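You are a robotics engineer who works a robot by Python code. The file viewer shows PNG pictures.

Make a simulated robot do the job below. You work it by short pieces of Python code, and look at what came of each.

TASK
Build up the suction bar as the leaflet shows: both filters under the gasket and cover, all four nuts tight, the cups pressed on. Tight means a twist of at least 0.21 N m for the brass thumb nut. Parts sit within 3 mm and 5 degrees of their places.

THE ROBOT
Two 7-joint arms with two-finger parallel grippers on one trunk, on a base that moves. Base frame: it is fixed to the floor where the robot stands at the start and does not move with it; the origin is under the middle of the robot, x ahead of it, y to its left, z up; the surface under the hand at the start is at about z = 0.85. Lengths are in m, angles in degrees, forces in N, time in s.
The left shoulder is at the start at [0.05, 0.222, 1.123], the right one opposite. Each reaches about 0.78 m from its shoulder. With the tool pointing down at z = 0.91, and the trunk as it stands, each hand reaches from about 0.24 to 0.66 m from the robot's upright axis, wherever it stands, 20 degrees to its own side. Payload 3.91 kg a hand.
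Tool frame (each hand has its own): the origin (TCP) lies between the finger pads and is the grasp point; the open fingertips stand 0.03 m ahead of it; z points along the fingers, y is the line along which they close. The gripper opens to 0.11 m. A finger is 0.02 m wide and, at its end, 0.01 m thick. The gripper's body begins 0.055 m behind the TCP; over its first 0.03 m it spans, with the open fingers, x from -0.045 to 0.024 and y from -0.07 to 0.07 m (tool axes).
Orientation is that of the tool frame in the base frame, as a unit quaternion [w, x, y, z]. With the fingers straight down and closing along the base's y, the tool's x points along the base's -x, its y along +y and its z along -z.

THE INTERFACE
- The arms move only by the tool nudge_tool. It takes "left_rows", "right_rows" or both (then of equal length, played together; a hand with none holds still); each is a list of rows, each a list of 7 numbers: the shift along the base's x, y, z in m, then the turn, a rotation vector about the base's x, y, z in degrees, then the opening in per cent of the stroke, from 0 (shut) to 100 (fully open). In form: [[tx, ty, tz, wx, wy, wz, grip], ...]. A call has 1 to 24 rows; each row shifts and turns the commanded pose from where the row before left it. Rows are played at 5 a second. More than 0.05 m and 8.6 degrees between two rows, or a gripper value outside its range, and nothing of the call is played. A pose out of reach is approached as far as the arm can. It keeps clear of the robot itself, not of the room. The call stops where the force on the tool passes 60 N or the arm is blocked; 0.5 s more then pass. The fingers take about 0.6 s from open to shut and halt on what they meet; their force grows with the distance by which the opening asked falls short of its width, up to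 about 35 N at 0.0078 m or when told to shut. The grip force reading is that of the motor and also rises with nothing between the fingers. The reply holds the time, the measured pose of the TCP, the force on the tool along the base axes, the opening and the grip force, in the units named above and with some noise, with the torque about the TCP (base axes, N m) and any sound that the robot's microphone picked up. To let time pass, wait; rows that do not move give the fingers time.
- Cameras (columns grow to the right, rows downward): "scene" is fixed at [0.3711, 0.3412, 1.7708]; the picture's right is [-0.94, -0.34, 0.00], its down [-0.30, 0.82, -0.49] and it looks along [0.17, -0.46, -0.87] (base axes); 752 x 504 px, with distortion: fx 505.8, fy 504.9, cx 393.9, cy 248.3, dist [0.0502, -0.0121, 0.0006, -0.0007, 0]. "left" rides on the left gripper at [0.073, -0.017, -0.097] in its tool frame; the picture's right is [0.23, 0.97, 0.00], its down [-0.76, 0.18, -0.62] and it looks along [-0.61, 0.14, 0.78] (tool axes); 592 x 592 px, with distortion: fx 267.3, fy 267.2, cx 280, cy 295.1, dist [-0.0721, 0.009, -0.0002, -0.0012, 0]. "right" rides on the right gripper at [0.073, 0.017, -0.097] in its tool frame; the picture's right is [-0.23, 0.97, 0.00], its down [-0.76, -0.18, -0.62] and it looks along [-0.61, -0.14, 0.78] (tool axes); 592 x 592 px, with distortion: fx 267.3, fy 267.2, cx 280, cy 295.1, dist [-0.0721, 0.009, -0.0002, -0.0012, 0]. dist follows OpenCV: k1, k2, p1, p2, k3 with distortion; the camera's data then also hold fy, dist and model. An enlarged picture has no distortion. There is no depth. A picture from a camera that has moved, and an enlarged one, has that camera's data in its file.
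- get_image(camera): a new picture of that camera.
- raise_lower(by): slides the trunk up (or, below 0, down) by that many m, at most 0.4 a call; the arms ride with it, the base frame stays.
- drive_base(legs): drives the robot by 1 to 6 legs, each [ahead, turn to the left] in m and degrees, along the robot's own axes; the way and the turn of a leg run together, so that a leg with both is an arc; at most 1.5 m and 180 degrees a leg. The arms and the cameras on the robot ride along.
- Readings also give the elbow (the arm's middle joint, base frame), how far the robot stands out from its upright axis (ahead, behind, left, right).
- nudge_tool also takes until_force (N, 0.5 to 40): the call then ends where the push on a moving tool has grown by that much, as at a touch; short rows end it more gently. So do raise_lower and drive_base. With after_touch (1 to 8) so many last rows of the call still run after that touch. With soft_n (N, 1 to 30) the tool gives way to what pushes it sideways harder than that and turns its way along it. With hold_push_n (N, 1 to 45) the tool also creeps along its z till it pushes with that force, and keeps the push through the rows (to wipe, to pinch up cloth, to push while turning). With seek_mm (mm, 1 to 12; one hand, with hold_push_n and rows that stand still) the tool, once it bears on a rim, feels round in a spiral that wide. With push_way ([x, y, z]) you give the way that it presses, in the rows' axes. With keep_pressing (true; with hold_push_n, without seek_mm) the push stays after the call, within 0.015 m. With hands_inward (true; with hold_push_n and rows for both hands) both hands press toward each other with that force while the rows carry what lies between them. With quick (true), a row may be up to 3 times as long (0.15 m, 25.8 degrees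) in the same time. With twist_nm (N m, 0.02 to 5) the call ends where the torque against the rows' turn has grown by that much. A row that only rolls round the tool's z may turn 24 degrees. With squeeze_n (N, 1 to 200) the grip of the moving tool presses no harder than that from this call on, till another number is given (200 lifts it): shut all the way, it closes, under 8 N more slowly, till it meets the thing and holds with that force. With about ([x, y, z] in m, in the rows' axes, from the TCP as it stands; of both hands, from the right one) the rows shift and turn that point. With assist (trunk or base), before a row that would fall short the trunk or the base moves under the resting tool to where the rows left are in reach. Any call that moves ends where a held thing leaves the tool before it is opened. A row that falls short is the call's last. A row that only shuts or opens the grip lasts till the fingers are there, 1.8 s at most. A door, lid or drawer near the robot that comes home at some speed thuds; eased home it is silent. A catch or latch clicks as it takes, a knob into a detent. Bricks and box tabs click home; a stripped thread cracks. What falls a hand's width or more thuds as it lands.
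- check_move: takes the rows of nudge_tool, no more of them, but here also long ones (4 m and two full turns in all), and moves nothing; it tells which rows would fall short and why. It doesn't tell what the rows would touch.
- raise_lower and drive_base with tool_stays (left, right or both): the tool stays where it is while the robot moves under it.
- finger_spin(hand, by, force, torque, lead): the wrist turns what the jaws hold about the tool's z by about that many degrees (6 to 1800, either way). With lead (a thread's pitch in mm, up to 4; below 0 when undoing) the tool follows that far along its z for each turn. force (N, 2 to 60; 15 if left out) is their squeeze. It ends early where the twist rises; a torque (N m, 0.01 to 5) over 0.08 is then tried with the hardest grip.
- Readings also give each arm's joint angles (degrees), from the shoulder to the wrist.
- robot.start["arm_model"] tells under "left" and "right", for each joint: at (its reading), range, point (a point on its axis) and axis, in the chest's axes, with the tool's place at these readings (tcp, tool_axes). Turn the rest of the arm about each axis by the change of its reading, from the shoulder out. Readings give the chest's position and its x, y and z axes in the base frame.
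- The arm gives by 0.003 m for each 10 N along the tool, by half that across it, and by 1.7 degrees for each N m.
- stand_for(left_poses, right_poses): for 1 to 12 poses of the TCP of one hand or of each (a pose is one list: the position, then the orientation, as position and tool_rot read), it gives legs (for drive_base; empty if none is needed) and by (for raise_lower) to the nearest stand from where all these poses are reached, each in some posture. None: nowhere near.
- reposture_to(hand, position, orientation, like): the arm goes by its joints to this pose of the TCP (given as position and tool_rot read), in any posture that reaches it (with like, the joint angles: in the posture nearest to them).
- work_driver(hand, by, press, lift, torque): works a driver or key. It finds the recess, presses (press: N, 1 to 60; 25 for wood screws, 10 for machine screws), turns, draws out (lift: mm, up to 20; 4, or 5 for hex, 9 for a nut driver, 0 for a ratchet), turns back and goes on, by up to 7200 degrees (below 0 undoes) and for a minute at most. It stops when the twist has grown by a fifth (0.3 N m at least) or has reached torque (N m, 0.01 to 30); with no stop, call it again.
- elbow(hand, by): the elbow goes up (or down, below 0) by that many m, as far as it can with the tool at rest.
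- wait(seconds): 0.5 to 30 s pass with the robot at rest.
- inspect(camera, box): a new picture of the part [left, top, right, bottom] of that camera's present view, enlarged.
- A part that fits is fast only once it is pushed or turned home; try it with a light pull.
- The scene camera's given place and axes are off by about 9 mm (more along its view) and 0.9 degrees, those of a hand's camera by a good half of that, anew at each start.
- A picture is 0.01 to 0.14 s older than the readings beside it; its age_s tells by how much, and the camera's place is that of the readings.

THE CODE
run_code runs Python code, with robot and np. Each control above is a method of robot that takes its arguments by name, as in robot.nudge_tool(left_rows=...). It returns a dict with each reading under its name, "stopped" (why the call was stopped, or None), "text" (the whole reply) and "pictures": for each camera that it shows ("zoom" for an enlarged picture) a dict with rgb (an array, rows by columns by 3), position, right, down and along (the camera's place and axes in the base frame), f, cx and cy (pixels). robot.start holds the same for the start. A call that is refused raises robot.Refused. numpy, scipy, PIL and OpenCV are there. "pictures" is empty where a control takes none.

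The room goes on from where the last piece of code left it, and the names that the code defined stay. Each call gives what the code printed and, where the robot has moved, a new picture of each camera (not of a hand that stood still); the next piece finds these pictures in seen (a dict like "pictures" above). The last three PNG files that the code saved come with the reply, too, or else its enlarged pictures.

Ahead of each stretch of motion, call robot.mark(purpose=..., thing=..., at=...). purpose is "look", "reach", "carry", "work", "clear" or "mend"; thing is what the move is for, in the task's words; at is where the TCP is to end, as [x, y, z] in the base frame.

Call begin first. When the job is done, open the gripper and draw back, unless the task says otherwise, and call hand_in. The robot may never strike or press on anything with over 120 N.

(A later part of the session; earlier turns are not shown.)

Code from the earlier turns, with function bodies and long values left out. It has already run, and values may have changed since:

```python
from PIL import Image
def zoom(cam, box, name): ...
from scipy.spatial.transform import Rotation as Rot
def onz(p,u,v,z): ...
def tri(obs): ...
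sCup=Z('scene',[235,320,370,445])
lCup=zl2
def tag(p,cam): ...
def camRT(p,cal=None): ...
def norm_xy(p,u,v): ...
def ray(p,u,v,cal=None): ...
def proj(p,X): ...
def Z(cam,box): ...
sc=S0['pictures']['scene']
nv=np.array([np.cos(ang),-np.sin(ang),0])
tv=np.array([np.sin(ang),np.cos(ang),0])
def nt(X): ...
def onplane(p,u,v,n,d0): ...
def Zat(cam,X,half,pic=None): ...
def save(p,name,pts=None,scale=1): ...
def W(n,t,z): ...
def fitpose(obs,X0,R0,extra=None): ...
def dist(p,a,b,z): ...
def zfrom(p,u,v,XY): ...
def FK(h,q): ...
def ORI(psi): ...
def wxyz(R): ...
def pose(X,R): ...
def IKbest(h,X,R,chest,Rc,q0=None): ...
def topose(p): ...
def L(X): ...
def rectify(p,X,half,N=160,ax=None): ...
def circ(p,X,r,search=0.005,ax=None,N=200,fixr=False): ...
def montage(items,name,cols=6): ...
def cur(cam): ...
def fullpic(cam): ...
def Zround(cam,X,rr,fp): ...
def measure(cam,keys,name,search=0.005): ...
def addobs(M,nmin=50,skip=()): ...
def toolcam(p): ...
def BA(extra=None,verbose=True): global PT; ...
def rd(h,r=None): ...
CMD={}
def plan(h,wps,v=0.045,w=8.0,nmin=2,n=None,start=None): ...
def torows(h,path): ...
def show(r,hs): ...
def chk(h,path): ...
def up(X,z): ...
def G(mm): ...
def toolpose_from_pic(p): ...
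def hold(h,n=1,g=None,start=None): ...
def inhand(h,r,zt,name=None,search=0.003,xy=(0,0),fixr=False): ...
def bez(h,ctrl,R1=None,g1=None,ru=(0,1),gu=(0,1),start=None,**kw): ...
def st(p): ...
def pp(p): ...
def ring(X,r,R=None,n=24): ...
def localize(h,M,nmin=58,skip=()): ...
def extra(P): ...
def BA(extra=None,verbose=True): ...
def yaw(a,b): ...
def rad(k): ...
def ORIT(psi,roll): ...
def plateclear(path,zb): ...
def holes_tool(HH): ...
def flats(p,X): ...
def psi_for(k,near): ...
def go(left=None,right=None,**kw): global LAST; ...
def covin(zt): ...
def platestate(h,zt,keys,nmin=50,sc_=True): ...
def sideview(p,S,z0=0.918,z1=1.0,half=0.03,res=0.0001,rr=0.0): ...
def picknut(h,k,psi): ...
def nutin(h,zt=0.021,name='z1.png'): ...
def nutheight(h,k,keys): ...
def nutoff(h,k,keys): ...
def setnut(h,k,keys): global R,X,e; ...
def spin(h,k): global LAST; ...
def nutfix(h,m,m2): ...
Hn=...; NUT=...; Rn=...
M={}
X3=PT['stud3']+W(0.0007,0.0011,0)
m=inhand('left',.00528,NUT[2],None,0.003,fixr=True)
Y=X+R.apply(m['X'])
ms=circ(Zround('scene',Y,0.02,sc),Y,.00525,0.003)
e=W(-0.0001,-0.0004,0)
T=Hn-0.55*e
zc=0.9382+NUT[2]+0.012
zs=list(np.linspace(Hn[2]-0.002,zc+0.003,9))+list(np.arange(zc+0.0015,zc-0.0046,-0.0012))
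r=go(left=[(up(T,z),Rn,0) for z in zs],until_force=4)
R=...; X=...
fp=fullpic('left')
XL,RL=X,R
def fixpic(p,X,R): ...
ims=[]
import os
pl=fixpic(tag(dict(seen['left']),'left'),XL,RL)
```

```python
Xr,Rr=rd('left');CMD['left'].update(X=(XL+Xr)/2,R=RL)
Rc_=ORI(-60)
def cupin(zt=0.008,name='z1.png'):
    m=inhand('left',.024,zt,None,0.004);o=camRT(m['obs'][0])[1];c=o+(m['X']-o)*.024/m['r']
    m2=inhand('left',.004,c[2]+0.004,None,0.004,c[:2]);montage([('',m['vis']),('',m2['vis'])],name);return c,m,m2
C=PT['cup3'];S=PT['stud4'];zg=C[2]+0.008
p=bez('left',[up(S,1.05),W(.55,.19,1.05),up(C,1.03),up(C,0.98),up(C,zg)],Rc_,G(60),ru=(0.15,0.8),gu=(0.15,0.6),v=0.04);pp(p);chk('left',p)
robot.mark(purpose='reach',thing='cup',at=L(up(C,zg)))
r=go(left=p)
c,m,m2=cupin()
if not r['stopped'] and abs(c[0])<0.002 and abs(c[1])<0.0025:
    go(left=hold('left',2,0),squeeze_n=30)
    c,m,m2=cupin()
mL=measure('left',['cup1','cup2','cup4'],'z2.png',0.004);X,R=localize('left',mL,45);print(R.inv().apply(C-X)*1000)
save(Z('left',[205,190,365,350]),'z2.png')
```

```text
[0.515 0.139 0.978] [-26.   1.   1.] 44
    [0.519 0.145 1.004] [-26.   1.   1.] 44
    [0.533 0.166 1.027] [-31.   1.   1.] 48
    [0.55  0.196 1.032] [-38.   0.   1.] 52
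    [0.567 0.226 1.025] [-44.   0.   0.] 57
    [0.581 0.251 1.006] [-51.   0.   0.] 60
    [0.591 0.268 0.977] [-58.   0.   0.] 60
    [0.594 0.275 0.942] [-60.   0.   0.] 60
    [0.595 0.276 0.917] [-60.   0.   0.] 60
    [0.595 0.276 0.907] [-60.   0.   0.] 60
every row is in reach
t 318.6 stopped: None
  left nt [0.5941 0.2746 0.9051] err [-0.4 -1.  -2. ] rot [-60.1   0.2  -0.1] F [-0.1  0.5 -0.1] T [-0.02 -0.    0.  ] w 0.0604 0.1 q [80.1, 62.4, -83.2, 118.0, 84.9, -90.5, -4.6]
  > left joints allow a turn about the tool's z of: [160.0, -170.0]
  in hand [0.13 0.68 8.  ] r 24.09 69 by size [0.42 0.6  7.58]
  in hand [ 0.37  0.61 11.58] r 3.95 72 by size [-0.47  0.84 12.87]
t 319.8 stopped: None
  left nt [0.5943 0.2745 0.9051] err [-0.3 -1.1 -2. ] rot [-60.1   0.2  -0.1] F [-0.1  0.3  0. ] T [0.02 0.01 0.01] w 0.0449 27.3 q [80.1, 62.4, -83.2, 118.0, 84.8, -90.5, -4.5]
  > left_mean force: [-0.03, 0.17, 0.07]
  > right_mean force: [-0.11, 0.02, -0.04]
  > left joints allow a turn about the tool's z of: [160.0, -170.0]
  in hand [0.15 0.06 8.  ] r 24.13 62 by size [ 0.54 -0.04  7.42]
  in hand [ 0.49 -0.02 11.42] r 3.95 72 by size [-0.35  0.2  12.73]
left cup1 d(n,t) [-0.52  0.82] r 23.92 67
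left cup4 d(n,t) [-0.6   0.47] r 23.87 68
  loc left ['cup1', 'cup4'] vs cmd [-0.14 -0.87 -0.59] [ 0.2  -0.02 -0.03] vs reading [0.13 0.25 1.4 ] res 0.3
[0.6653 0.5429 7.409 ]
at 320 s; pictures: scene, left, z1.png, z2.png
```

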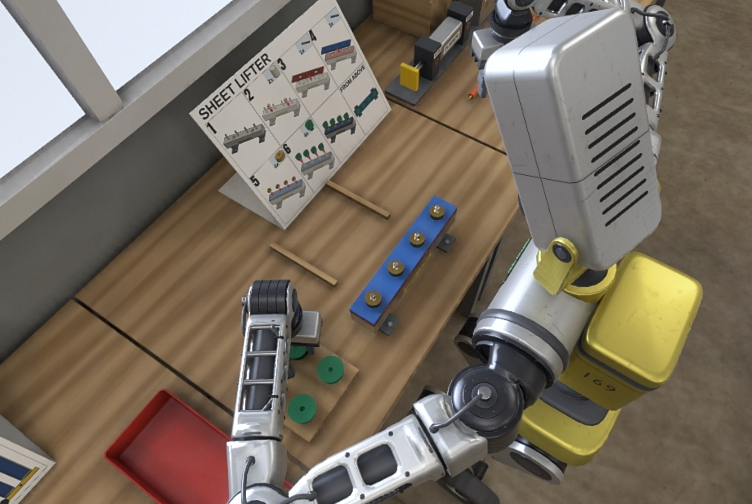

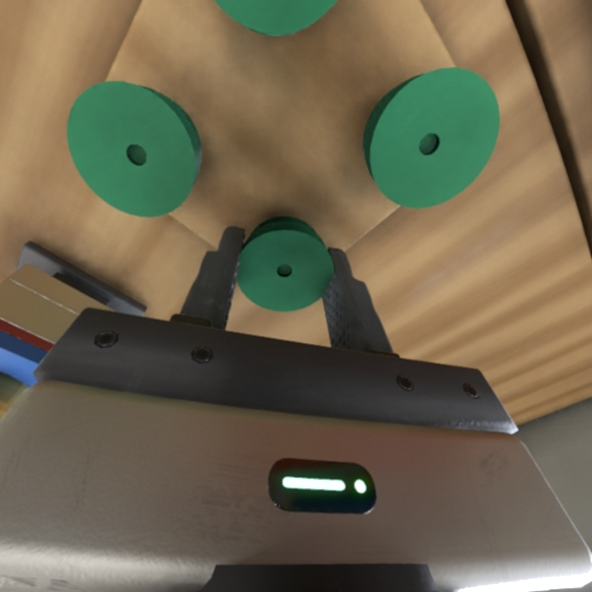

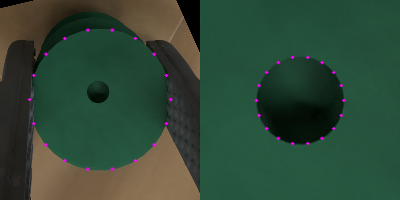

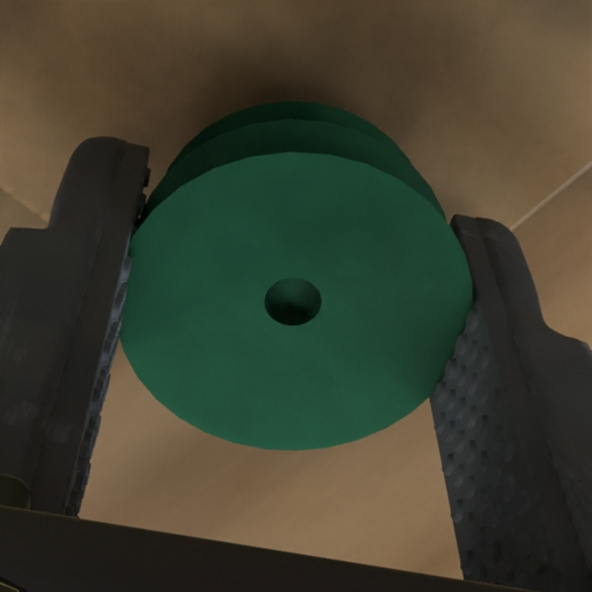

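```python
CUP=c.copy();CMD['left']['X']=CMD['left']['X']+0.4*(X-CMD['left']['X'])
def carrycup(C,k):
    global Hn
    S=PT[k];Hn=S-Rc_.apply(CUP+[0,0,0.042])+[0,0,0.005]
    p=bez('left',[up(C,0.99),up(C,1.05),up(0.5*(C+S)+0.03*nv,1.06),up(S,1.07),Hn],Rc_,v=0.044);pp(p)
    robot.mark(purpose='carry',thing='cup',at=L(up(Hn,1.005)))
    return go(left=p)
def cupoff(k,keys,nmin=58):
    M=measure('left',keys,'z2.png',0.0035);X,R=localize('left',M,nmin)
    c,m,m2=cupin(CUP[2],'z1.png')
    e=X+R.apply(m['X']+[0,0,0.042])-PT[k];print('  cup foot vs stud tip',(nt(e)*1000).round(2),'rim',nt(X+R.apply(c)))
    save(Z('left',[205,190,365,350]),'z1.png');return e,X,R
r=carrycup(PT['cup3'],'stud1')
e,X,R=cupoff('stud1',['stud2','stud3'])
pr_=Zround('right',PT['stud1']+[0,0,0.02],0.05,fullpic('right'));save(pr_,'z3.png')
```

```text
[0.594 0.275 0.92 ] [-60.   0.   0.] 0
    [0.594 0.273 0.953] [-60.   0.   0.] 0
    [0.593 0.256 0.991] [-60.   0.   0.] 0
    [0.589 0.223 1.017] [-60.   0.   0.] 0
    [0.583 0.185 1.033] [-60.   0.   0.] 0
    [0.576 0.144 1.043] [-60.   0.   0.] 0
    [0.567 0.103 1.049] [-60.   0.   0.] 0
    [0.558 0.062 1.052] [-60.   0.   0.] 0
    [0.548 0.021 1.052] [-60.   0.   0.] 0
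    [ 0.537 -0.019  1.05 ] [-60.   0.   0.] 0
    [ 0.526 -0.059  1.042] [-60.   0.   0.] 0
    [ 0.517 -0.083  1.026] [-60.   0.   0.] 0
    [ 0.516 -0.087  1.016] [-60.   0.   0.] 0
t 323.0 stopped: None
  left nt [ 0.5167 -0.0869  1.0147] err [ 0.5  0.2 -0.9] rot [-60.1   0.2  -0.1] F [ 1.2  0.1 -0.5] T [ 0.02 -0.04 -0.01] w 0.0449 27.5 q [102.3, -5.3, -84.9, 93.9, 102.5, -93.2, 40.2]
  > left joints allow a turn about the tool's z of: [210.0, -160.0]
left stud2 d(n,t) [-0.01 -0.16] r 3.07 71
left stud3 d(n,t) [-0.   -0.27] r 3.07 70
  loc left ['stud2', 'stud3'] vs cmd [-0.7  -0.26 -0.55] [ 0.28 -0.07  0.01] vs reading [-1.18 -0.42  0.31] res 0.1
  in hand [ 0.47 -0.05  7.42] r 24.01 61 by size [ 0.49 -0.05  7.39]
  in hand [ 0.45 -0.02 11.39] r 3.96 72 by size [-0.35  0.19 12.63]
  cup foot vs stud tip [-0.61 -0.08  4.45] rim [ 0.5152 -0.0869  1.0076]
at 323 s; pictures: scene, left, z2.png, z1.png, z3.png
```

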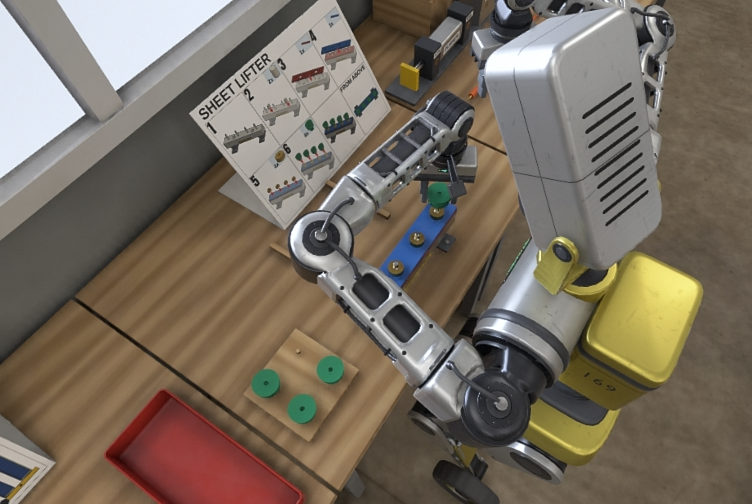

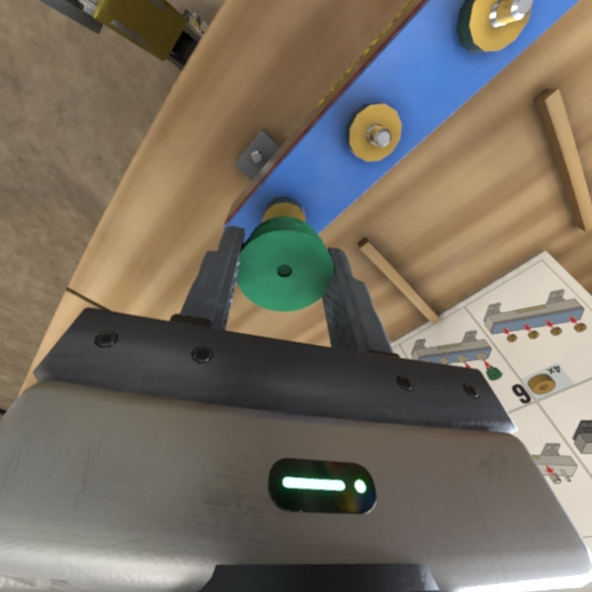

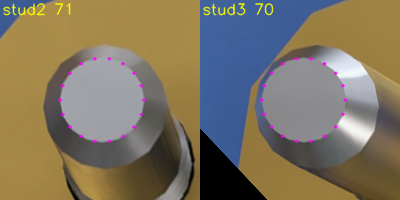

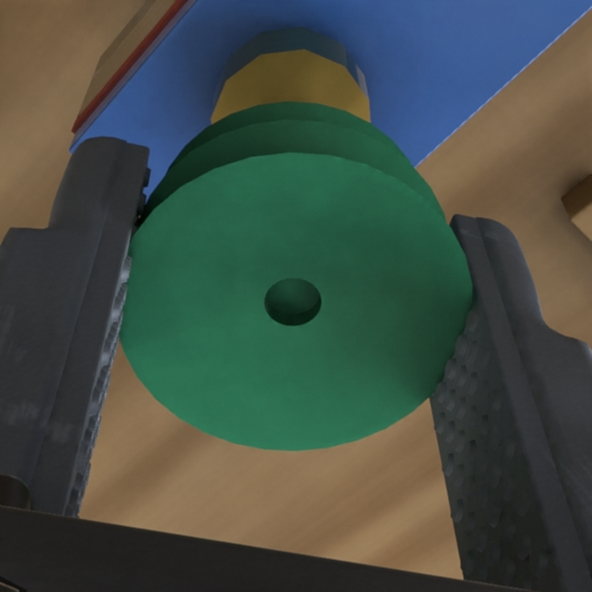

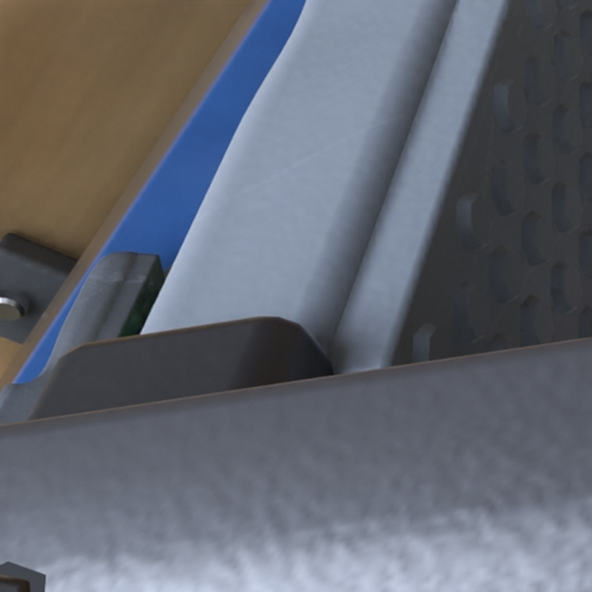

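```python
T=Hn-0.55*e
zs=np.arange(Hn[2]-0.0015,0.9461+0.042+CUP[2]-0.001,-0.0015)
r=go(left=[(up(T,z),Rc_,0) for z in zs],until_force=5)
e,X,R=cupoff('stud1',['stud2','stud3'])
pg=Zround('scene',up(PT['cup3'],0.86),0.03,sc);save(pg,'z3.png',[up(PT['cup3'],z) for z in (0.856,0.866)])
```

```text
t 326.5 stopped: stopped in row 14 (left hand): the force on the tool changed by as much as was asked; the commanded pose now lies on the row's line, as far along as the tool got
  left nt [ 0.5165 -0.0863  0.9965] err [-0.1  0.7  0. ] rot [-60.    0.3  -0.2] F [-0.3 -3.  -1.6] T [-0.01 -0.1   0.02] w 0.0449 27.4 q [100.5, -5.2, -86.7, 94.8, 100.4, -91.7, 40.6]
  > left joints allow a turn about the tool's z of: [210.0, -160.0]
  > heard: snap
  > stopped in row 14 (left hand): the force on the tool changed by as much as was asked; the commanded pose now lies on the row's line, as far along as the tool got
left stud2 d(n,t) [-0.13 -0.2 ] r 3.09 72
  loc left ['stud2'] vs cmd [-0.16 -0.05 -0.14] [ 0.28 -0.23 -0.06] vs reading [-0.07 -0.73 -0.14] res 0.0
  in hand [ 0.47 -0.05  7.42] r 23.98 60 by size [ 0.42 -0.03  7.49]
  in hand [ 0.38 -0.01 11.49] r 3.96 72 by size [-0.42  0.2  12.73]
  cup foot vs stud tip [  0.4    0.18 -14.2 ] rim [ 0.5162 -0.0867  0.9889]
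at 326 s; pictures: scene, left, z2.png, z1.png, z3.png
```

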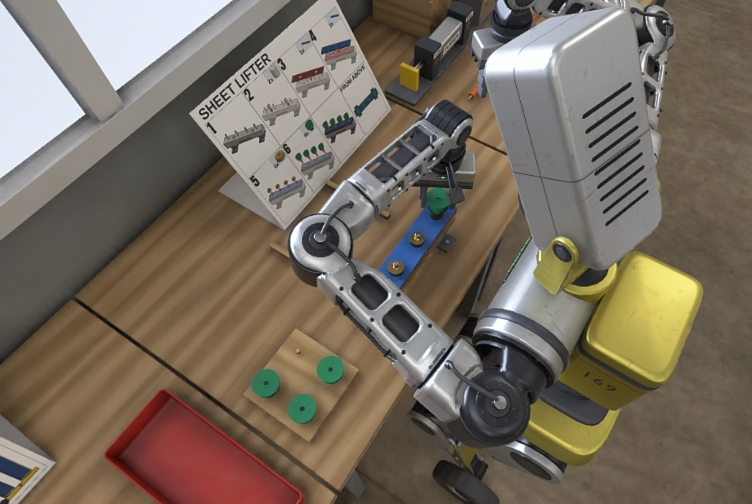

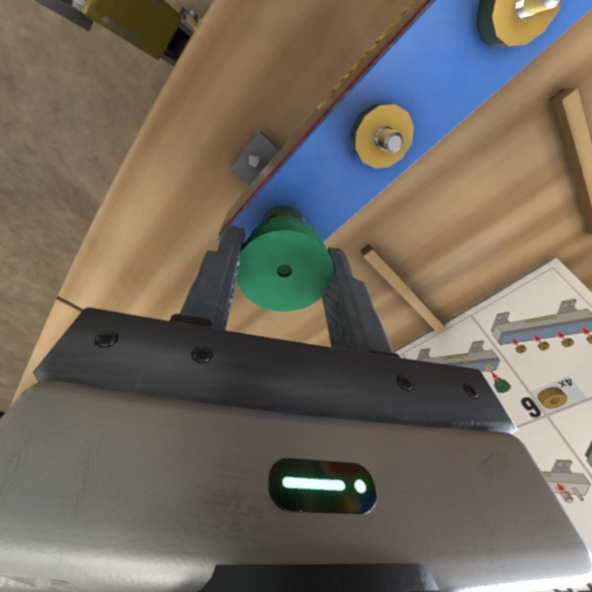

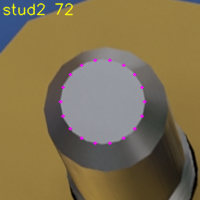

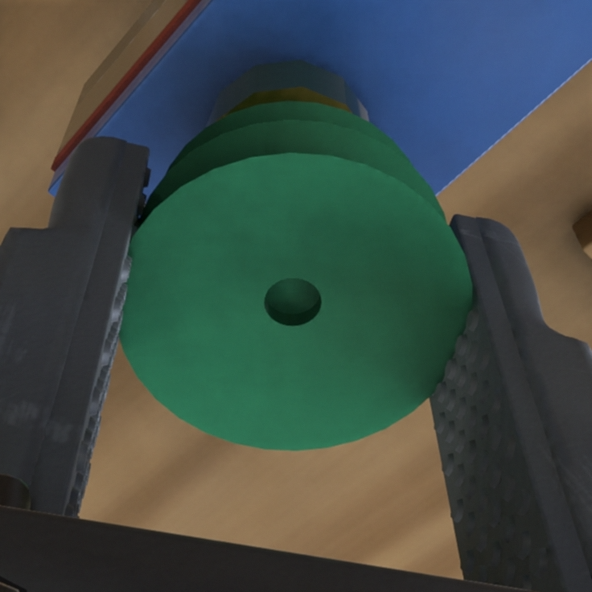

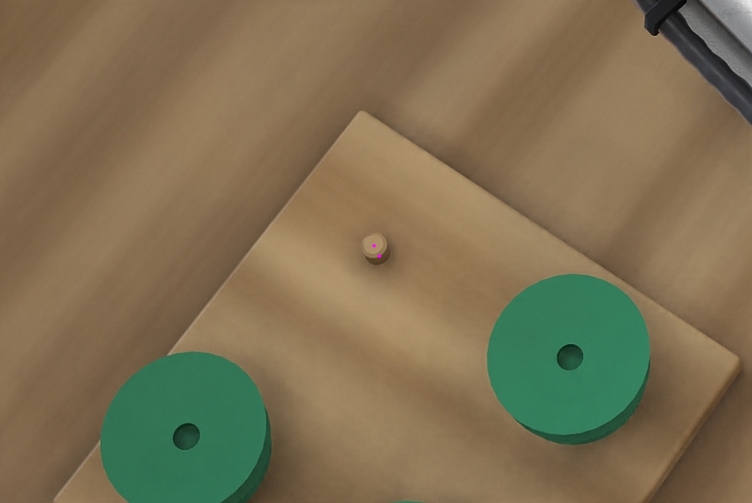

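```python
robot.mark(purpose='work',thing='cup',at=L(CMD['left']['X']))
X0=CMD['left']['X'].copy();dz=lambda a:(X0+[0,0,a/1000],Rc_,0)
r=go(left=[dz(a) for a in (-1.2,-2.4,-3.6,-4.6,-4.6,-4.6)])
print('pressed');e,X,R=cupoff('stud1',['stud2'])
r=go(left=[dz(a) for a in (-2.2,-0.3,0.5,1.1,1.1,1.1)])
print('pulled');e,X,R=cupoff('stud1',['stud2'])
```

```text
t 327.7 stopped: None
  left nt [ 0.5164 -0.0864  0.9965] err [-0.2  0.7  4.6] rot [-60.    0.1  -0.3] F [ 2.1 -1.8  9. ] T [ 0.08 -0.03 -0.03] w 0.0449 27.7 q [100.4, -5.2, -86.7, 94.9, 100.3, -91.6, 40.6]
  > left_mean force: [1.03, -2.83, 9.27]
  > right_mean force: [-0.09, -0.09, 0.31]
  > left joints allow a turn about the tool's z of: [210.0, -160.0]
pressed
left stud2 d(n,t) [-0.12 -0.18] r 3.09 72
  loc left ['stud2'] vs cmd [-0.2  -0.01  4.5 ] [ 0.17 -0.29 -0.06] vs reading [-0.01 -0.66 -0.11] res 0.0
  in hand [ 0.47 -0.04  7.42] r 23.97 60 by size [ 0.38 -0.02  7.55]
  in hand [ 0.35  0.01 11.55] r 3.96 72 by size [-0.44  0.22 12.77]
  cup foot vs stud tip [  0.42   0.12 -14.17] rim [ 0.5162 -0.0867  0.9888]
t 329.0 stopped: None
  left nt [ 0.5165 -0.0863  0.9965] err [-0.1  0.7 -1.1] rot [-60.1   0.2  -0.2] F [-2.  -1.7 -3. ] T [-0.03 -0.13  0.01] w 0.0449 27.4 q [100.4, -5.2, -86.7, 94.8, 100.3, -91.7, 40.6]
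  > left_mean force: [-2.48, -2.02, -2.64]
  > right_mean force: [-0.12, 0.16, 0.36]
  > left joints allow a turn about the tool's z of: [210.0, -160.0]
pulled
left stud2 d(n,t) [-0.18 -0.16] r 3.09 72
  loc left ['stud2'] vs cmd [-0.16 -0.02 -1.23] [ 0.22 -0.22 -0.17] vs reading [-0.07 -0.69 -0.14] res 0.0
  in hand [ 0.47 -0.06  7.42] r 23.97 60 by size [ 0.38 -0.04  7.54]
  in hand [ 0.35 -0.01 11.54] r 3.96 72 by size [-0.41  0.19 12.72]
  cup foot vs stud tip [  0.39   0.15 -14.2 ] rim [ 0.5162 -0.0867  0.9888]
at 329 s; pictures: scene, z2.png, z1.png
```

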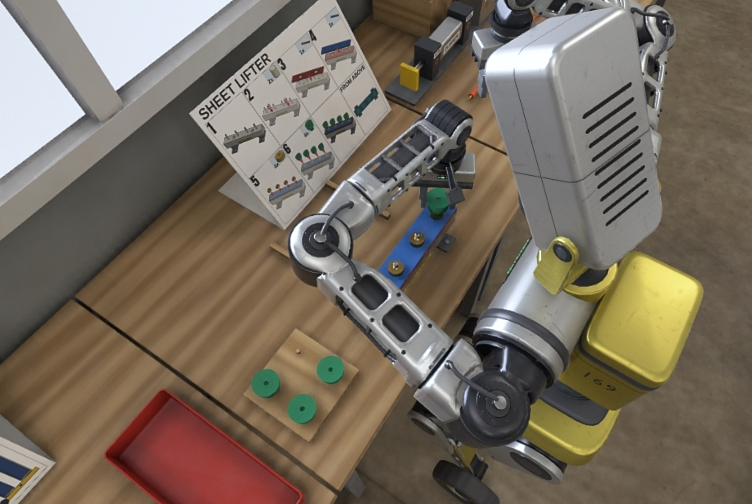

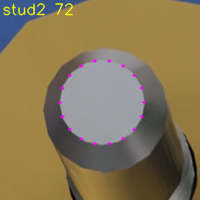

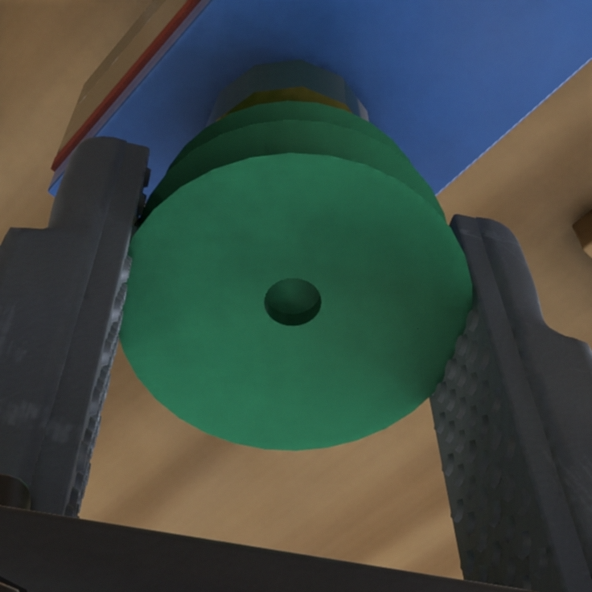

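```python
def release():
    robot.mark(purpose='clear',thing='cup',at=L(CMD['left']['X']))
    return go(left=hold('left',1,G(60)))
def fetchcup(kfrom,kc):
    global CUP
    C=PT[kc];S=PT[kfrom];zg=C[2]+0.008
    p=bez('left',[up(S,1.09),up(0.75*S+0.25*C,1.07),up(C,1.06),up(C,1.0),up(C,zg)],Rc_,G(60),v=0.044);pp(p)
    t=robot.check_move(left_rows=torows('left',p))['text'];print(t)
    if 'every row' not in t: return False
    robot.mark(purpose='reach',thing='cup',at=L(up(C,zg)))
    r=go(left=p);c,m,m2=cupin()
    if r['stopped'] or abs(c[0])>0.0025 or abs(c[1])>0.002: return False
    go(left=hold('left',2,0),squeeze_n=30)
    CMD['left']['X']=CMD['left']['X']-0.4*Rc_.apply(c-[0,0,0.008])
    CUP,m,m2=cupin();return True
release()
CMD['left']['R']=Rot.from_rotvec(np.radians(0.2)*nv)*CMD['left']['R']
if fetchcup('stud1','cup1'):
    r=carrycup(PT['cup1'],'stud2')
    e,X,R=cupoff('stud2',['stud3','stud4'])
```

```text
t 329.8 stopped: None
  left nt [ 0.5157 -0.0853  0.9981] err [-0.9  1.7  0.5] rot [-60.   0.   0.] F [ 0.5  0.2 -0.9] T [-0.   -0.02  0.01] w 0.06 0.1 q [100.4, -5.0, -86.4, 94.8, 100.5, -91.8, 40.4]
  > left_mean force: [-0.84, -0.41, -0.58]
  > right_mean force: [-0.29, 0.08, 0.11]
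  > left joints allow a turn about the tool's z of: [210.0, -160.0]
    [ 0.516 -0.086  1.011] [-60.   0.   0.] 60
    [ 0.516 -0.071  1.041] [-60.   0.  -0.] 60
    [ 0.516 -0.031  1.058] [-60.   0.   0.] 60
    [0.516 0.012 1.062] [-60.   0.   0.] 60
    [0.515 0.055 1.06 ] [-60.   0.   0.] 60
    [0.515 0.099 1.056] [-60.   0.  -0.] 60
    [0.515 0.141 1.048] [-60.   0.   0.] 60
    [0.515 0.183 1.036] [-60.   0.   0.] 60
    [0.515 0.223 1.018] [-60.   0.   0.] 60
    [0.515 0.256 0.99 ] [-60.   0.   0.] 60
    [0.515 0.273 0.95 ] [-60.   0.   0.] 60
    [0.515 0.275 0.919] [-60.   0.   0.] 60
    [0.515 0.275 0.907] [-60.   0.   0.] 60
every row is in reach
t 332.9 stopped: None
  left nt [0.5131 0.2766 0.9061] err [-1.4  1.3 -1. ] rot [-60.2   0.    0. ] F [-0.3 -0.1  1.3] T [0.01 0.01 0.  ] w 0.06 0.1 q [78.4, 73.0, -83.9, 136.0, 84.1, -89.0, 3.0]
  > left joints allow a turn about the tool's z of: [170.0, -170.0]
  in hand [-1.69  0.66  8.  ] r 23.9 69 by size [-2.    0.75  8.45]
  in hand [-2.05  0.75 12.45] r 3.95 72 by size [-2.91  0.98 13.75]
t 333.8 stopped: None
  left nt [0.5129 0.2769 0.9061] err [-1.7  1.7 -1. ] rot [-60.2  -0.3  -0.2] F [-0.8  0.3 -0.1] T [-0.01  0.01  0.02] w 0.0449 27.9 q [78.3, 73.4, -83.8, 136.2, 84.0, -88.5, 2.8]
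  > left_mean force: [0.22, 0.42, 0.49]
  > right_mean force: [-0.15, -0.04, 0.26]
  > left joints allow a turn about the tool's z of: [170.0, -170.0]
  in hand [-2.06 -0.04  8.  ] r 23.85 59 by size [-2.52  0.08  8.67]
  in hand [-2.59  0.06 12.67] r 3.95 72 by size [-3.53  0.3  14.08]
    [0.514 0.276 0.921] [-60.   0.   0.] 0
    [0.515 0.273 0.954] [-60.   0.   0.] 0
    [0.517 0.258 0.994] [-60.   0.   0.] 0
    [0.521 0.227 1.022] [-60.   0.   0.] 0
    [0.524 0.187 1.038] [-60.   0.   0.] 0
    [0.525 0.146 1.048] [-60.   0.   0.] 0
    [0.525 0.103 1.052] [-60.   0.   0.] 0
    [0.523 0.06  1.052] [-60.   0.   0.] 0
    [0.519 0.018 1.045] [-60.   0.   0.] 0
    [ 0.515 -0.007  1.028] [-60.   0.   0.] 0
    [ 0.514 -0.01   1.017] [-60.   0.   0.] 0
t 336.4 stopped: None
  left nt [ 0.5134 -0.0092  1.0189] err [-0.9  0.5  2.1] rot [-60.   -0.3  -0.2] F [-0.1 -0.6 -0.5] T [-0.02  0.03 -0.03] w 0.0449 27.1 q [99.5, 9.7, -81.6, 109.8, 102.0, -95.8, 41.6]
  > left joints allow a turn about the tool's z of: [210.0, -170.0]
left stud3 d(n,t) [ 1.43 -1.18] r 3.08 72
left stud4 d(n,t) [ 1.41 -1.28] r 3.07 69
  loc left ['stud3', 'stud4'] vs cmd [0.12 0.82 1.52] [-0.33 -0.2  -0.02] vs reading [ 1.02  0.33 -0.53] res 0.1
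  in hand [-2.61  0.03  8.67] r 23.99 57 by size [-2.64  0.04  8.7 ]
  in hand [-2.67  0.07 12.7 ] r 3.96 72 by size [-3.53  0.29 13.99]
  cup foot vs stud tip [0.31 0.42 6.54] rim [ 0.5158 -0.0111  1.0097]
at 336 s; pictures: scene, left, z2.png, z1.png
```

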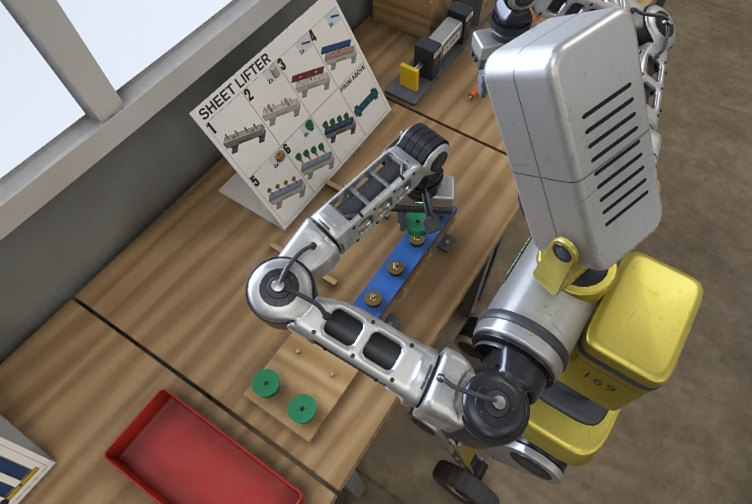

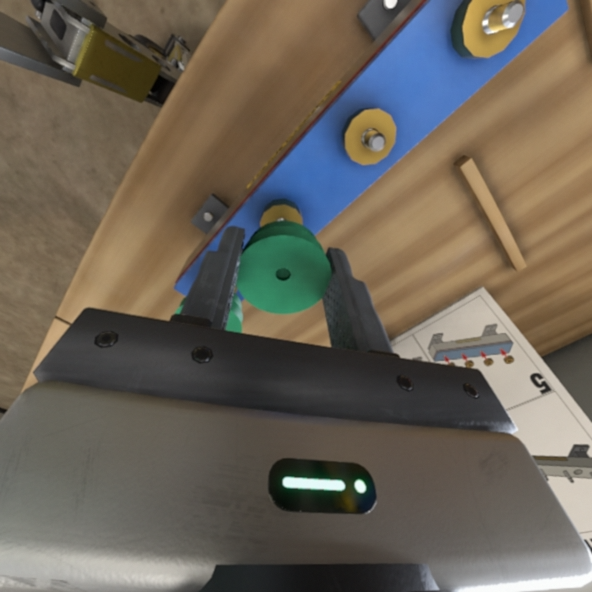

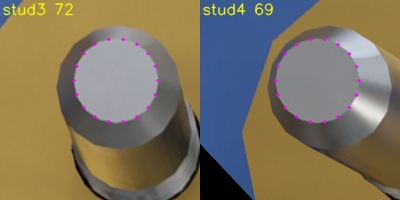

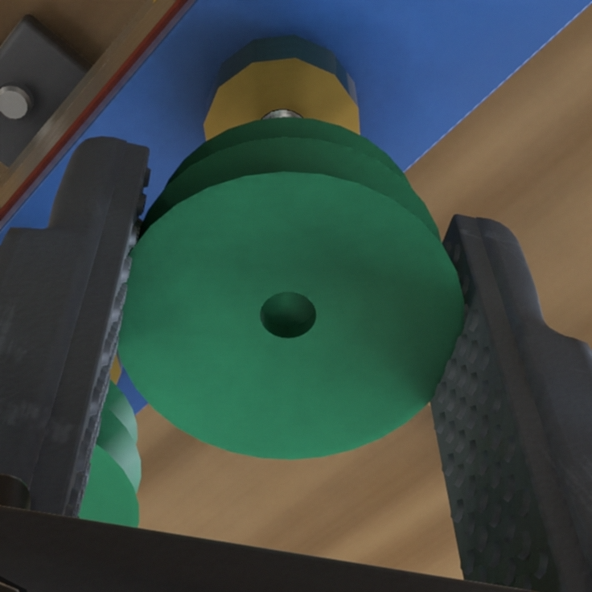

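```python
def presscup(k,keys,nmin=58):
    global e,X,R
    T=Hn-0.55*e;zh=0.9888+CUP[2]
    robot.mark(purpose='work',thing='cup',at=L(up(T,zh)))
    zs=list(np.arange(Hn[2]-0.0015,zh+0.003,-0.002))+list(np.linspace(zh+0.002,zh-0.0055,6))
    r=go(left=[(up(T,z),Rc_,0) for z in zs]+[(up(T,zs[-1]),Rc_,0)],until_force=14)
    snap='snap' in r['text'];z1=rd('left')[0][2]
    if keys: e,X,R=cupoff(k,keys,nmin)
    if not snap or abs(z1-zh)>0.0025: return False
    z0=CMD['left']['X'][2];zp=zh+0.0015
    r=go(left=[(up(T,z),Rc_,0) for z in (0.6*z0+0.4*zp,0.25*z0+0.75*zp,zp,zp,zp)])
    return r['left_mean force'][2]<-1.5 and abs(rd('left')[0][2]-z1)<0.001
ok=presscup('stud2',['stud3','stud4']);print(ok)
```

```text
t 339.6 stopped: None
  left nt [ 0.5139 -0.009   0.9971] err [-0.2  0.8  5.1] rot [-60.1  -0.5  -0.2] F [-2.2 -0.6 11.5] T [0.01 0.16 0.06] w 0.0449 27.2 q [97.6, 9.9, -84.1, 110.7, 99.4, -93.6, 41.6]
  > left joints allow a turn about the tool's z of: [210.0, -130.0]
  > heard: snap
left stud3 d(n,t) [0.53 1.05] r 3.08 72
  loc left ['stud3'] vs cmd [0.48 0.12 5.32] [-0.39 -0.18 -0.11] vs reading [ 0.72 -0.72  0.18] res 0.1
  in hand [-2.61  0.03  8.67] r 24.0 60 by size [-2.61  0.02  8.66]
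  in hand [-2.65  0.06 12.66] r 3.96 72 by size [-3.5   0.28 13.94]
  cup foot vs stud tip [  0.47  -0.56 -14.54] rim [ 0.516  -0.0121  0.9886]
t 340.7 stopped: None
  left nt [ 0.5139 -0.009   0.9971] err [-0.2  0.8 -1.9] rot [-60.1  -0.5  -0.2] F [ 2.2 -3.  -2. ] T [-0.12  0.05 -0.03] w 0.0449 27.6 q [97.6, 9.9, -84.0, 110.9, 99.4, -93.6, 41.8]
  > left_mean force: [0.33, -2.27, -2.44]
  > right_mean force: [-0.31, -0.08, -0.02]
  > left joints allow a turn about the tool's z of: [210.0, -170.0]
True
at 341 s; pictures: scene, left, z2.png, z1.png
```

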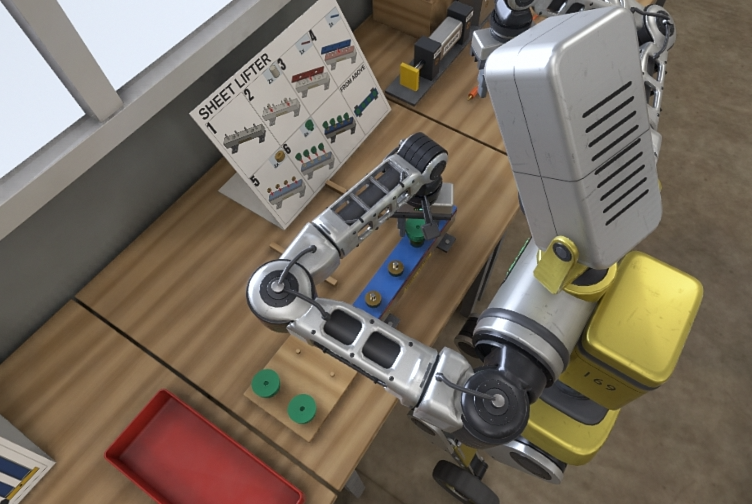

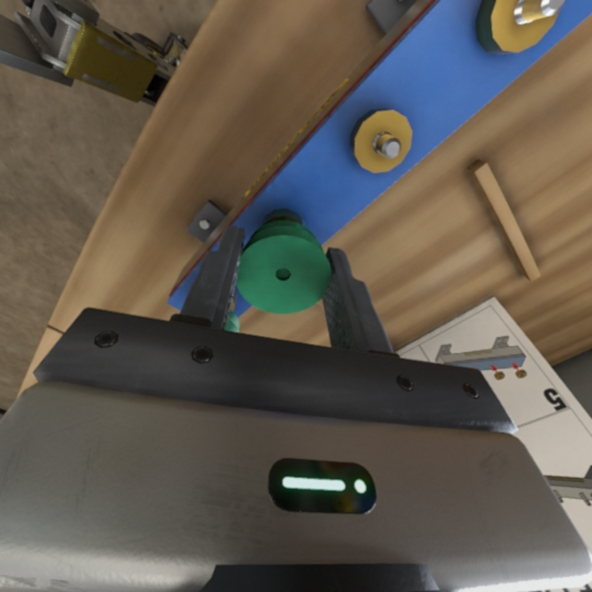

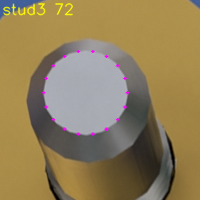

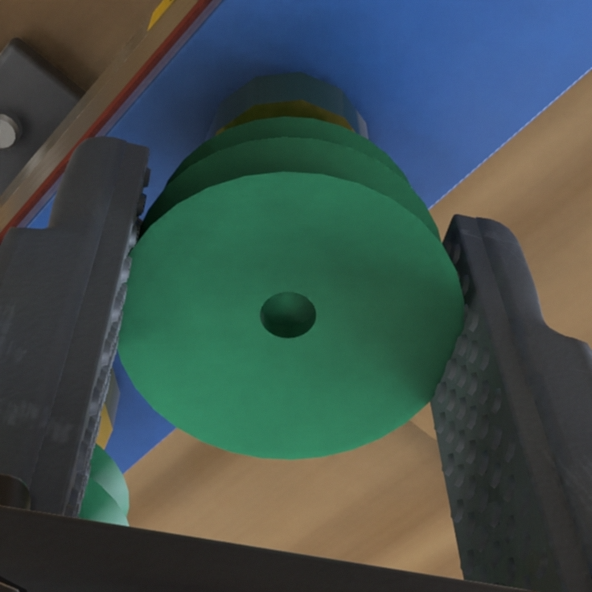

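```python
release()
CMD['left']['R']=Rot.from_rotvec(np.radians(-0.25)*nv+np.radians(-0.12)*tv)*CMD['left']['R'];CMD['left']['X']=CMD['left']['X']+W(0,0.0004,0.0003)
if fetchcup('stud2','cup4'):
    r=carrycup(PT['cup4'],'stud3')
    e,X,R=cupoff('stud3',['stud4'])
```

```text
t 341.3 stopped: None
  left nt [ 0.5144 -0.0086  0.9993] err [0.3 1.3 0.3] rot [-60.1  -0.5  -0.2] F [-0.1 -0.2  0.7] T [0.   0.04 0.02] w 0.0598 0.0 q [97.7, 10.0, -83.9, 111.1, 99.5, -93.7, 41.9]
  > left_mean force: [0.1, -1.18, -1.0]
  > right_mean force: [0.24, -0.2, 0.18]
  > left joints allow a turn about the tool's z of: [210.0, -170.0]
    [ 0.515 -0.009  1.012] [-60.  -0.  -0.] 60
    [0.518 0.004 1.04 ] [-60.  -0.  -0.] 60
    [0.526 0.04  1.057] [-60.  -0.  -0.] 60
    [0.535 0.079 1.062] [-60.  -0.  -0.] 60
    [0.543 0.119 1.061] [-60.  -0.  -0.] 60
    [0.552 0.159 1.058] [-60.  -0.  -0.] 60
    [0.56  0.198 1.052] [-60.  -0.  -0.] 60
    [0.569 0.237 1.043] [-60.  -0.  -0.] 60
    [0.577 0.275 1.031] [-60.  -0.  -0.] 60
    [0.585 0.31  1.013] [-60.  -0.  -0.] 60
    [0.591 0.339 0.985] [-60.  -0.  -0.] 60
    [0.594 0.353 0.948] [-60.  -0.  -0.] 60
    [0.594 0.355 0.918] [-60.  -0.  -0.] 60
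    [0.594 0.356 0.907] [-60.   0.   0.] 60
every row is in reach
t 344.5 stopped: None
  left nt [0.5941 0.3565 0.9092] err [-0.1  1.   2.1] rot [-60.2  -0.1  -0.2] F [0.1 0.  0. ] T [-0.02  0.01  0.  ] w 0.0598 0.0 q [82.6, 74.0, -86.2, 114.0, 86.7, -87.7, -19.9]
  > left joints allow a turn about the tool's z of: [150.0, -190.0]
  in hand [ 1.57 -0.69  8.  ] r 23.52 69 by size [ 0.12 -0.31 10.22]
  in hand [ 0.07 -0.28 14.22] r 3.95 72 by size [-0.77 -0.07 15.53]
t 345.8 stopped: None
  left nt [0.5948 0.3567 0.909 ] err [0.6 1.2 1.9] rot [-60.2   0.   -0.3] F [ 0.5 -0.3 -0.4] T [-0.   -0.02  0.01] w 0.045 27.0 q [82.7, 74.0, -86.1, 114.1, 86.8, -87.8, -19.9]
  > left_mean force: [0.13, 0.2, 0.1]
  > right_mean force: [-0.2, 0.22, -0.26]
  > left joints allow a turn about the tool's z of: [150.0, -190.0]
  in hand [ 2.58 -0.51  8.  ] r 23.77 34 by size [ 1.88 -0.33  9.07]
  in hand [ 1.24 -0.26 13.07] r 3.89 72 by size [-0.72  0.26 16.18]
    [0.594 0.355 0.921] [-60.   0.   0.] 0
    [0.594 0.354 0.952] [-60.   0.   0.] 0
    [0.593 0.341 0.989] [-60.   0.   0.] 0
    [0.588 0.313 1.018] [-60.   0.   0.] 0
    [0.581 0.277 1.035] [-60.   0.   0.] 0
    [0.573 0.239 1.045] [-60.   0.   0.] 0
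    [0.563 0.201 1.051] [-60.   0.   0.] 0
    [0.552 0.162 1.053] [-60.   0.   0.] 0
    [0.54  0.124 1.051] [-60.   0.   0.] 0
    [0.526 0.087 1.043] [-60.   0.   0.] 0
    [0.518 0.065 1.028] [-60.   0.   0.] 0
    [0.517 0.062 1.017] [-60.   0.   0.] 0
t 348.6 stopped: None
  left nt [0.5162 0.0611 1.0153] err [-0.4 -0.5 -1.9] rot [-60.1  -0.1  -0.2] F [ 0.8 -0.6  0. ] T [-0.01 -0.   -0.01] w 0.0448 26.9 q [99.2, 23.7, -81.5, 120.3, 103.3, -96.2, 37.9]
  > left joints allow a turn about the tool's z of: [210.0, -180.0]
left stud4 d(n,t) [1.24 0.94] r 3.11 72
  loc left ['stud4'] vs cmd [-0.39 -0.42 -1.89] [ 0.   -0.18 -0.19] vs reading [0.04 0.06 0.02] res 0.0
  in hand [ 1.26 -0.36  9.07] r 23.6 61 by size [ 0.04 -0.04 10.95]
  in hand [ 0.01  0.02 14.95] r 3.95 72 by size [-0.91  0.26 16.41]
  cup foot vs stud tip [ 0.05 -0.97  3.11] rim [0.5162 0.0612 1.0044]
at 349 s; pictures: scene, left, z2.png, z1.png
```

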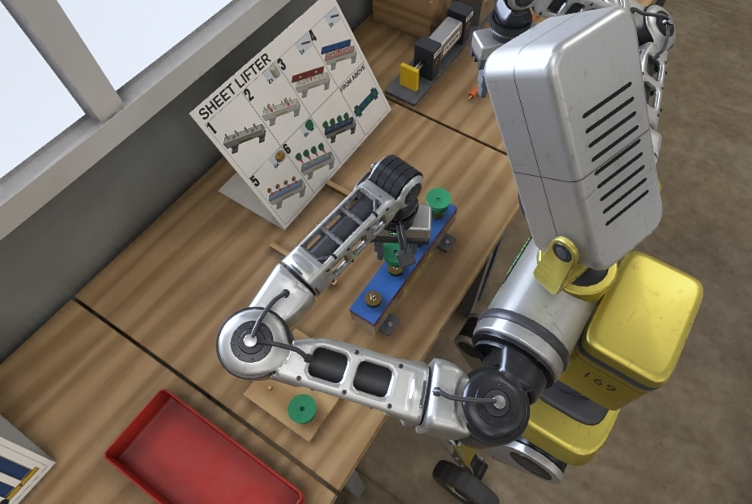

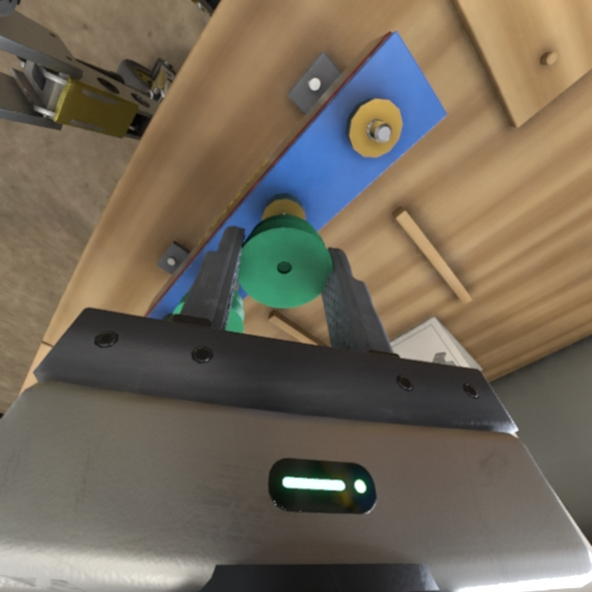

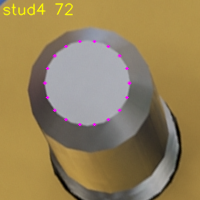

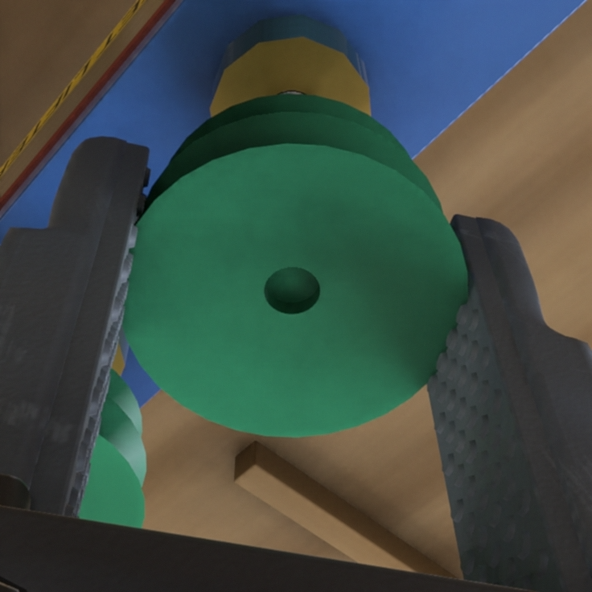

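```python
_cupin=cupin
def cupin(zt=0.008,name='z1.png'):
    xy=(0,0);best=None
    for i in range(3):
        m=inhand('left',.024,zt,None,0.004,xy);o=camRT(m['obs'][0])[1];c=o+(m['X']-o)*.024/m['r']
        done=abs(c[2]-zt)<0.0005 and m['n']>50;zt=c[2];xy=c[:2]
        if done: break
    m2=inhand('left',.004,c[2]+0.004,None,0.004,c[:2]);montage([('',m['vis']),('',m2['vis'])],name);return c,m,m2
CUP,m,m2=cupin(0.0109)
M=measure('left',['stud4'],'z2.png',0.0035);fp=fullpic('left')
M['top4']=circ(Zround('left',PT['top4'],0.025,fp),PT['top4'],.0147,0.003)
X,R=localize('left',M,40)
Y=X+R.apply(CUP);ms=circ(Zround('scene',Y,0.035,sc),Y,.024,0.003,fixr=True);print('scene rim',nt(ms['X']-PT['stud3'])*1000,ms['n'],'hand rim',nt(Y-PT['stud3'])*1000)
foot=X+R.apply(CUP+[0,0,0.042])-PT['stud3'];print('foot',nt(foot)*1000)
Hn=up(PT['stud3']-Rc_.apply(CUP),CMD['left']['X'][2]+0.0015)
e=foot+(Hn-CMD['left']['X']);print('pose part',nt(e)*1000)
ok=presscup('stud3',['stud4']);print(ok)
```

```text
in hand [ 0.05 -0.03 10.9 ] r 23.98 61 by size [-0.01 -0.02 10.99]
  in hand [-0.01  0.03 14.99] r 3.95 72 by size [-0.88  0.26 16.37]
left stud4 d(n,t) [1.24 0.94] r 3.11 72
  loc left ['stud4', 'top4'] vs cmd [-0.37 -0.41 -1.92] [-0.   -0.19 -0.19] vs reading [ 0.06  0.07 -0.01] res 0.1
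scene rim [ 1.0005 -1.928  43.1636] 37 hand rim [ 0.8728 -1.8948 43.1636]
foot [ 1.009  -1.8961  1.1638]
pose part [-0.2015 -0.4132  2.6638]
t 352.3 stopped: stopped in row 15 (left hand): the force on the tool changed by as much as was asked; the commanded pose now lies on the row's line, as far along as the tool got
  left nt [0.5148 0.0619 1.0001] err [-0.7 -1.4 -0. ] rot [-60.2   0.   -0.3] F [-0.   0.1 -0.4] T [ 0.01 -0.05 -0.01] w 0.0448 27.6 q [97.5, 24.2, -82.8, 121.5, 101.0, -95.1, 38.2]
  > left joints allow a turn about the tool's z of: [210.0, -180.0]
  > heard: snap
  > stopped in row 15 (left hand): the force on the tool changed by as much as was asked; the commanded pose now lies on the row's line, as far along as the tool got
left stud4 d(n,t) [ 1.26 -0.05] r 3.07 72
  loc left ['stud4'] vs cmd [-0.12 -0.5   0.32] [-0.   -0.22 -0.26] vs reading [0.54 0.89 0.32] res 0.1
  in hand [ 0.01 -0.03 10.99] r 23.99 62 by size [-0.03 -0.02 11.05]
  in hand [-0.04  0.04 15.05] r 3.95 72 by size [-0.93  0.27 16.45]
  cup foot vs stud tip [  0.18  -0.26 -13.7 ] rim [0.5154 0.0628 0.9894]
t 353.3 stopped: None
  left nt [0.5148 0.0619 1.0001] err [-0.7 -1.4 -1.2] rot [-60.2   0.   -0.3] F [-0.  -0.4 -3.3] T [-0.01 -0.   -0.03] w 0.0448 27.2 q [97.5, 24.2, -82.8, 121.5, 100.9, -95.1, 38.2]
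  > left_mean force: [-0.06, -0.57, -3.15]
  > right_mean force: [0.05, 0.53, 0.06]
  > left joints allow a turn about the tool's z of: [210.0, -180.0]
True
at 353 s; pictures: scene, left, z2.png, z1.png
```

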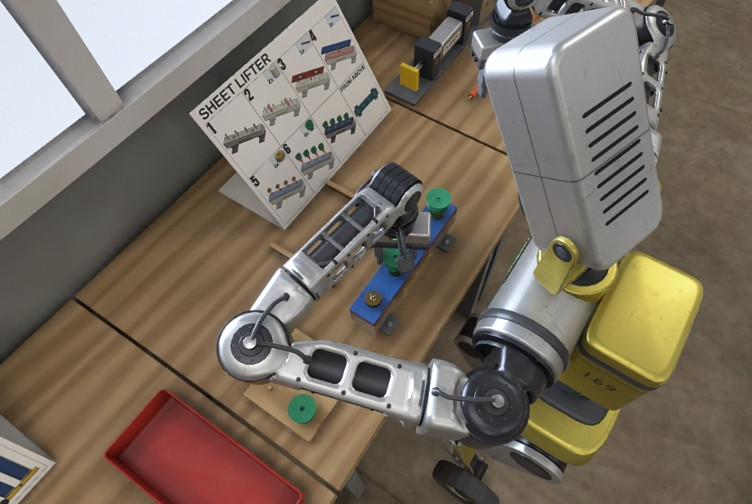

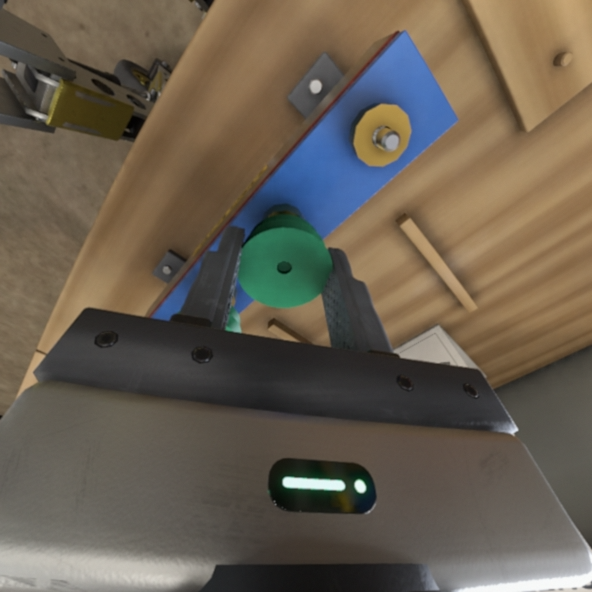

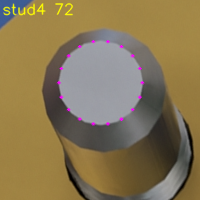

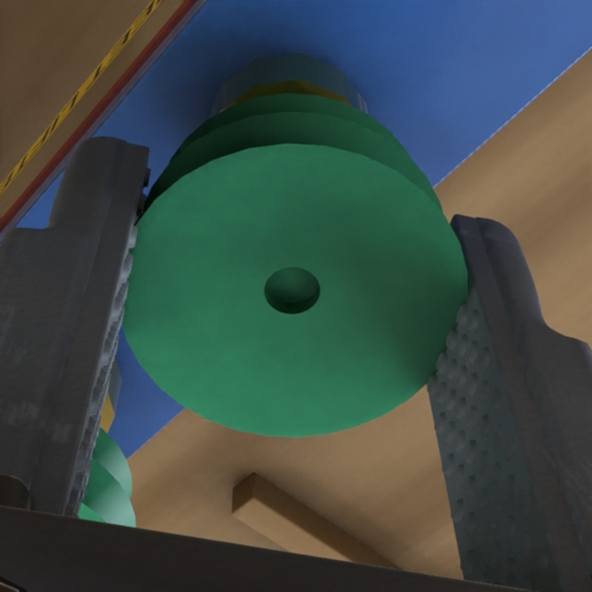

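```python
_rad=rad
def rad(k):
    for pre,r in (('peg',.003),('bolt',.004),('top',.0147)):
        if k.startswith(pre): return r
    return _rad(k)
fp=fullpic('left');its=[]
for k,X0 in (('bolt2',W(0.481,0.1355,0.859)),('peg1',up(PT['cup1'],0.8665))):
    a=circ(fixpic(Zround('left',X0,0.012,fp),X,R),X0,rad(k),0.003);b=circ(Zround('scene',X0,0.012,sc),X0,rad(k),0.003)
    its+=[(k,a['vis']),(k,b['vis'])];Y,res=tri([a['obs'],b['obs']]);print(k,nt(a['X']),nt(b['X']),nt(Y),res,a['r'],b['r'],a['n'],b['n']);PT[k]=a['X']
montage(its,'z3.png')
release()
CMD['left']['R']=Rot.from_rotvec(np.radians(-0.15)*tv)*CMD['left']['R'];CMD['left']['X']=CMD['left']['X']+W(0,-0.0003,0)
if fetchcup('stud3','cup2'):
    r=carrycup(PT['cup2'],'stud4')
    M=measure('left',['top4','bolt2','peg1'],'z2.png',0.0035)
```

```text
bolt2 [0.4814 0.1355 0.859 ] [0.4817 0.1347 0.859 ] [0.4812 0.1353 0.861 ] [0.0, 0.0] 0.004014034219679388 0.0039739278767581335 72 68
Traceback (most recent call last):
  File "code67", line 9, in <module>
    a=circ(fixpic(Zround('left',X0,0.012,fp),X,R),X0,rad(k),0.003);b=circ(Zround('scene',X0,0.012,sc),X0,rad(k),0.003)
           ~~~~~~^^^^^^^^^^^^^^^^^^^^^^^^^^^^^^^^
  File "code58", line 4, in fixpic
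    q=dict(p);t=toolcam(p);q['position']=X+R.apply(t['position'])
TypeError: 'NoneType' object is not iterable
at 353 s; pictures: 565_zoom.png, 566_zoom.png, 567_zoom.png
```

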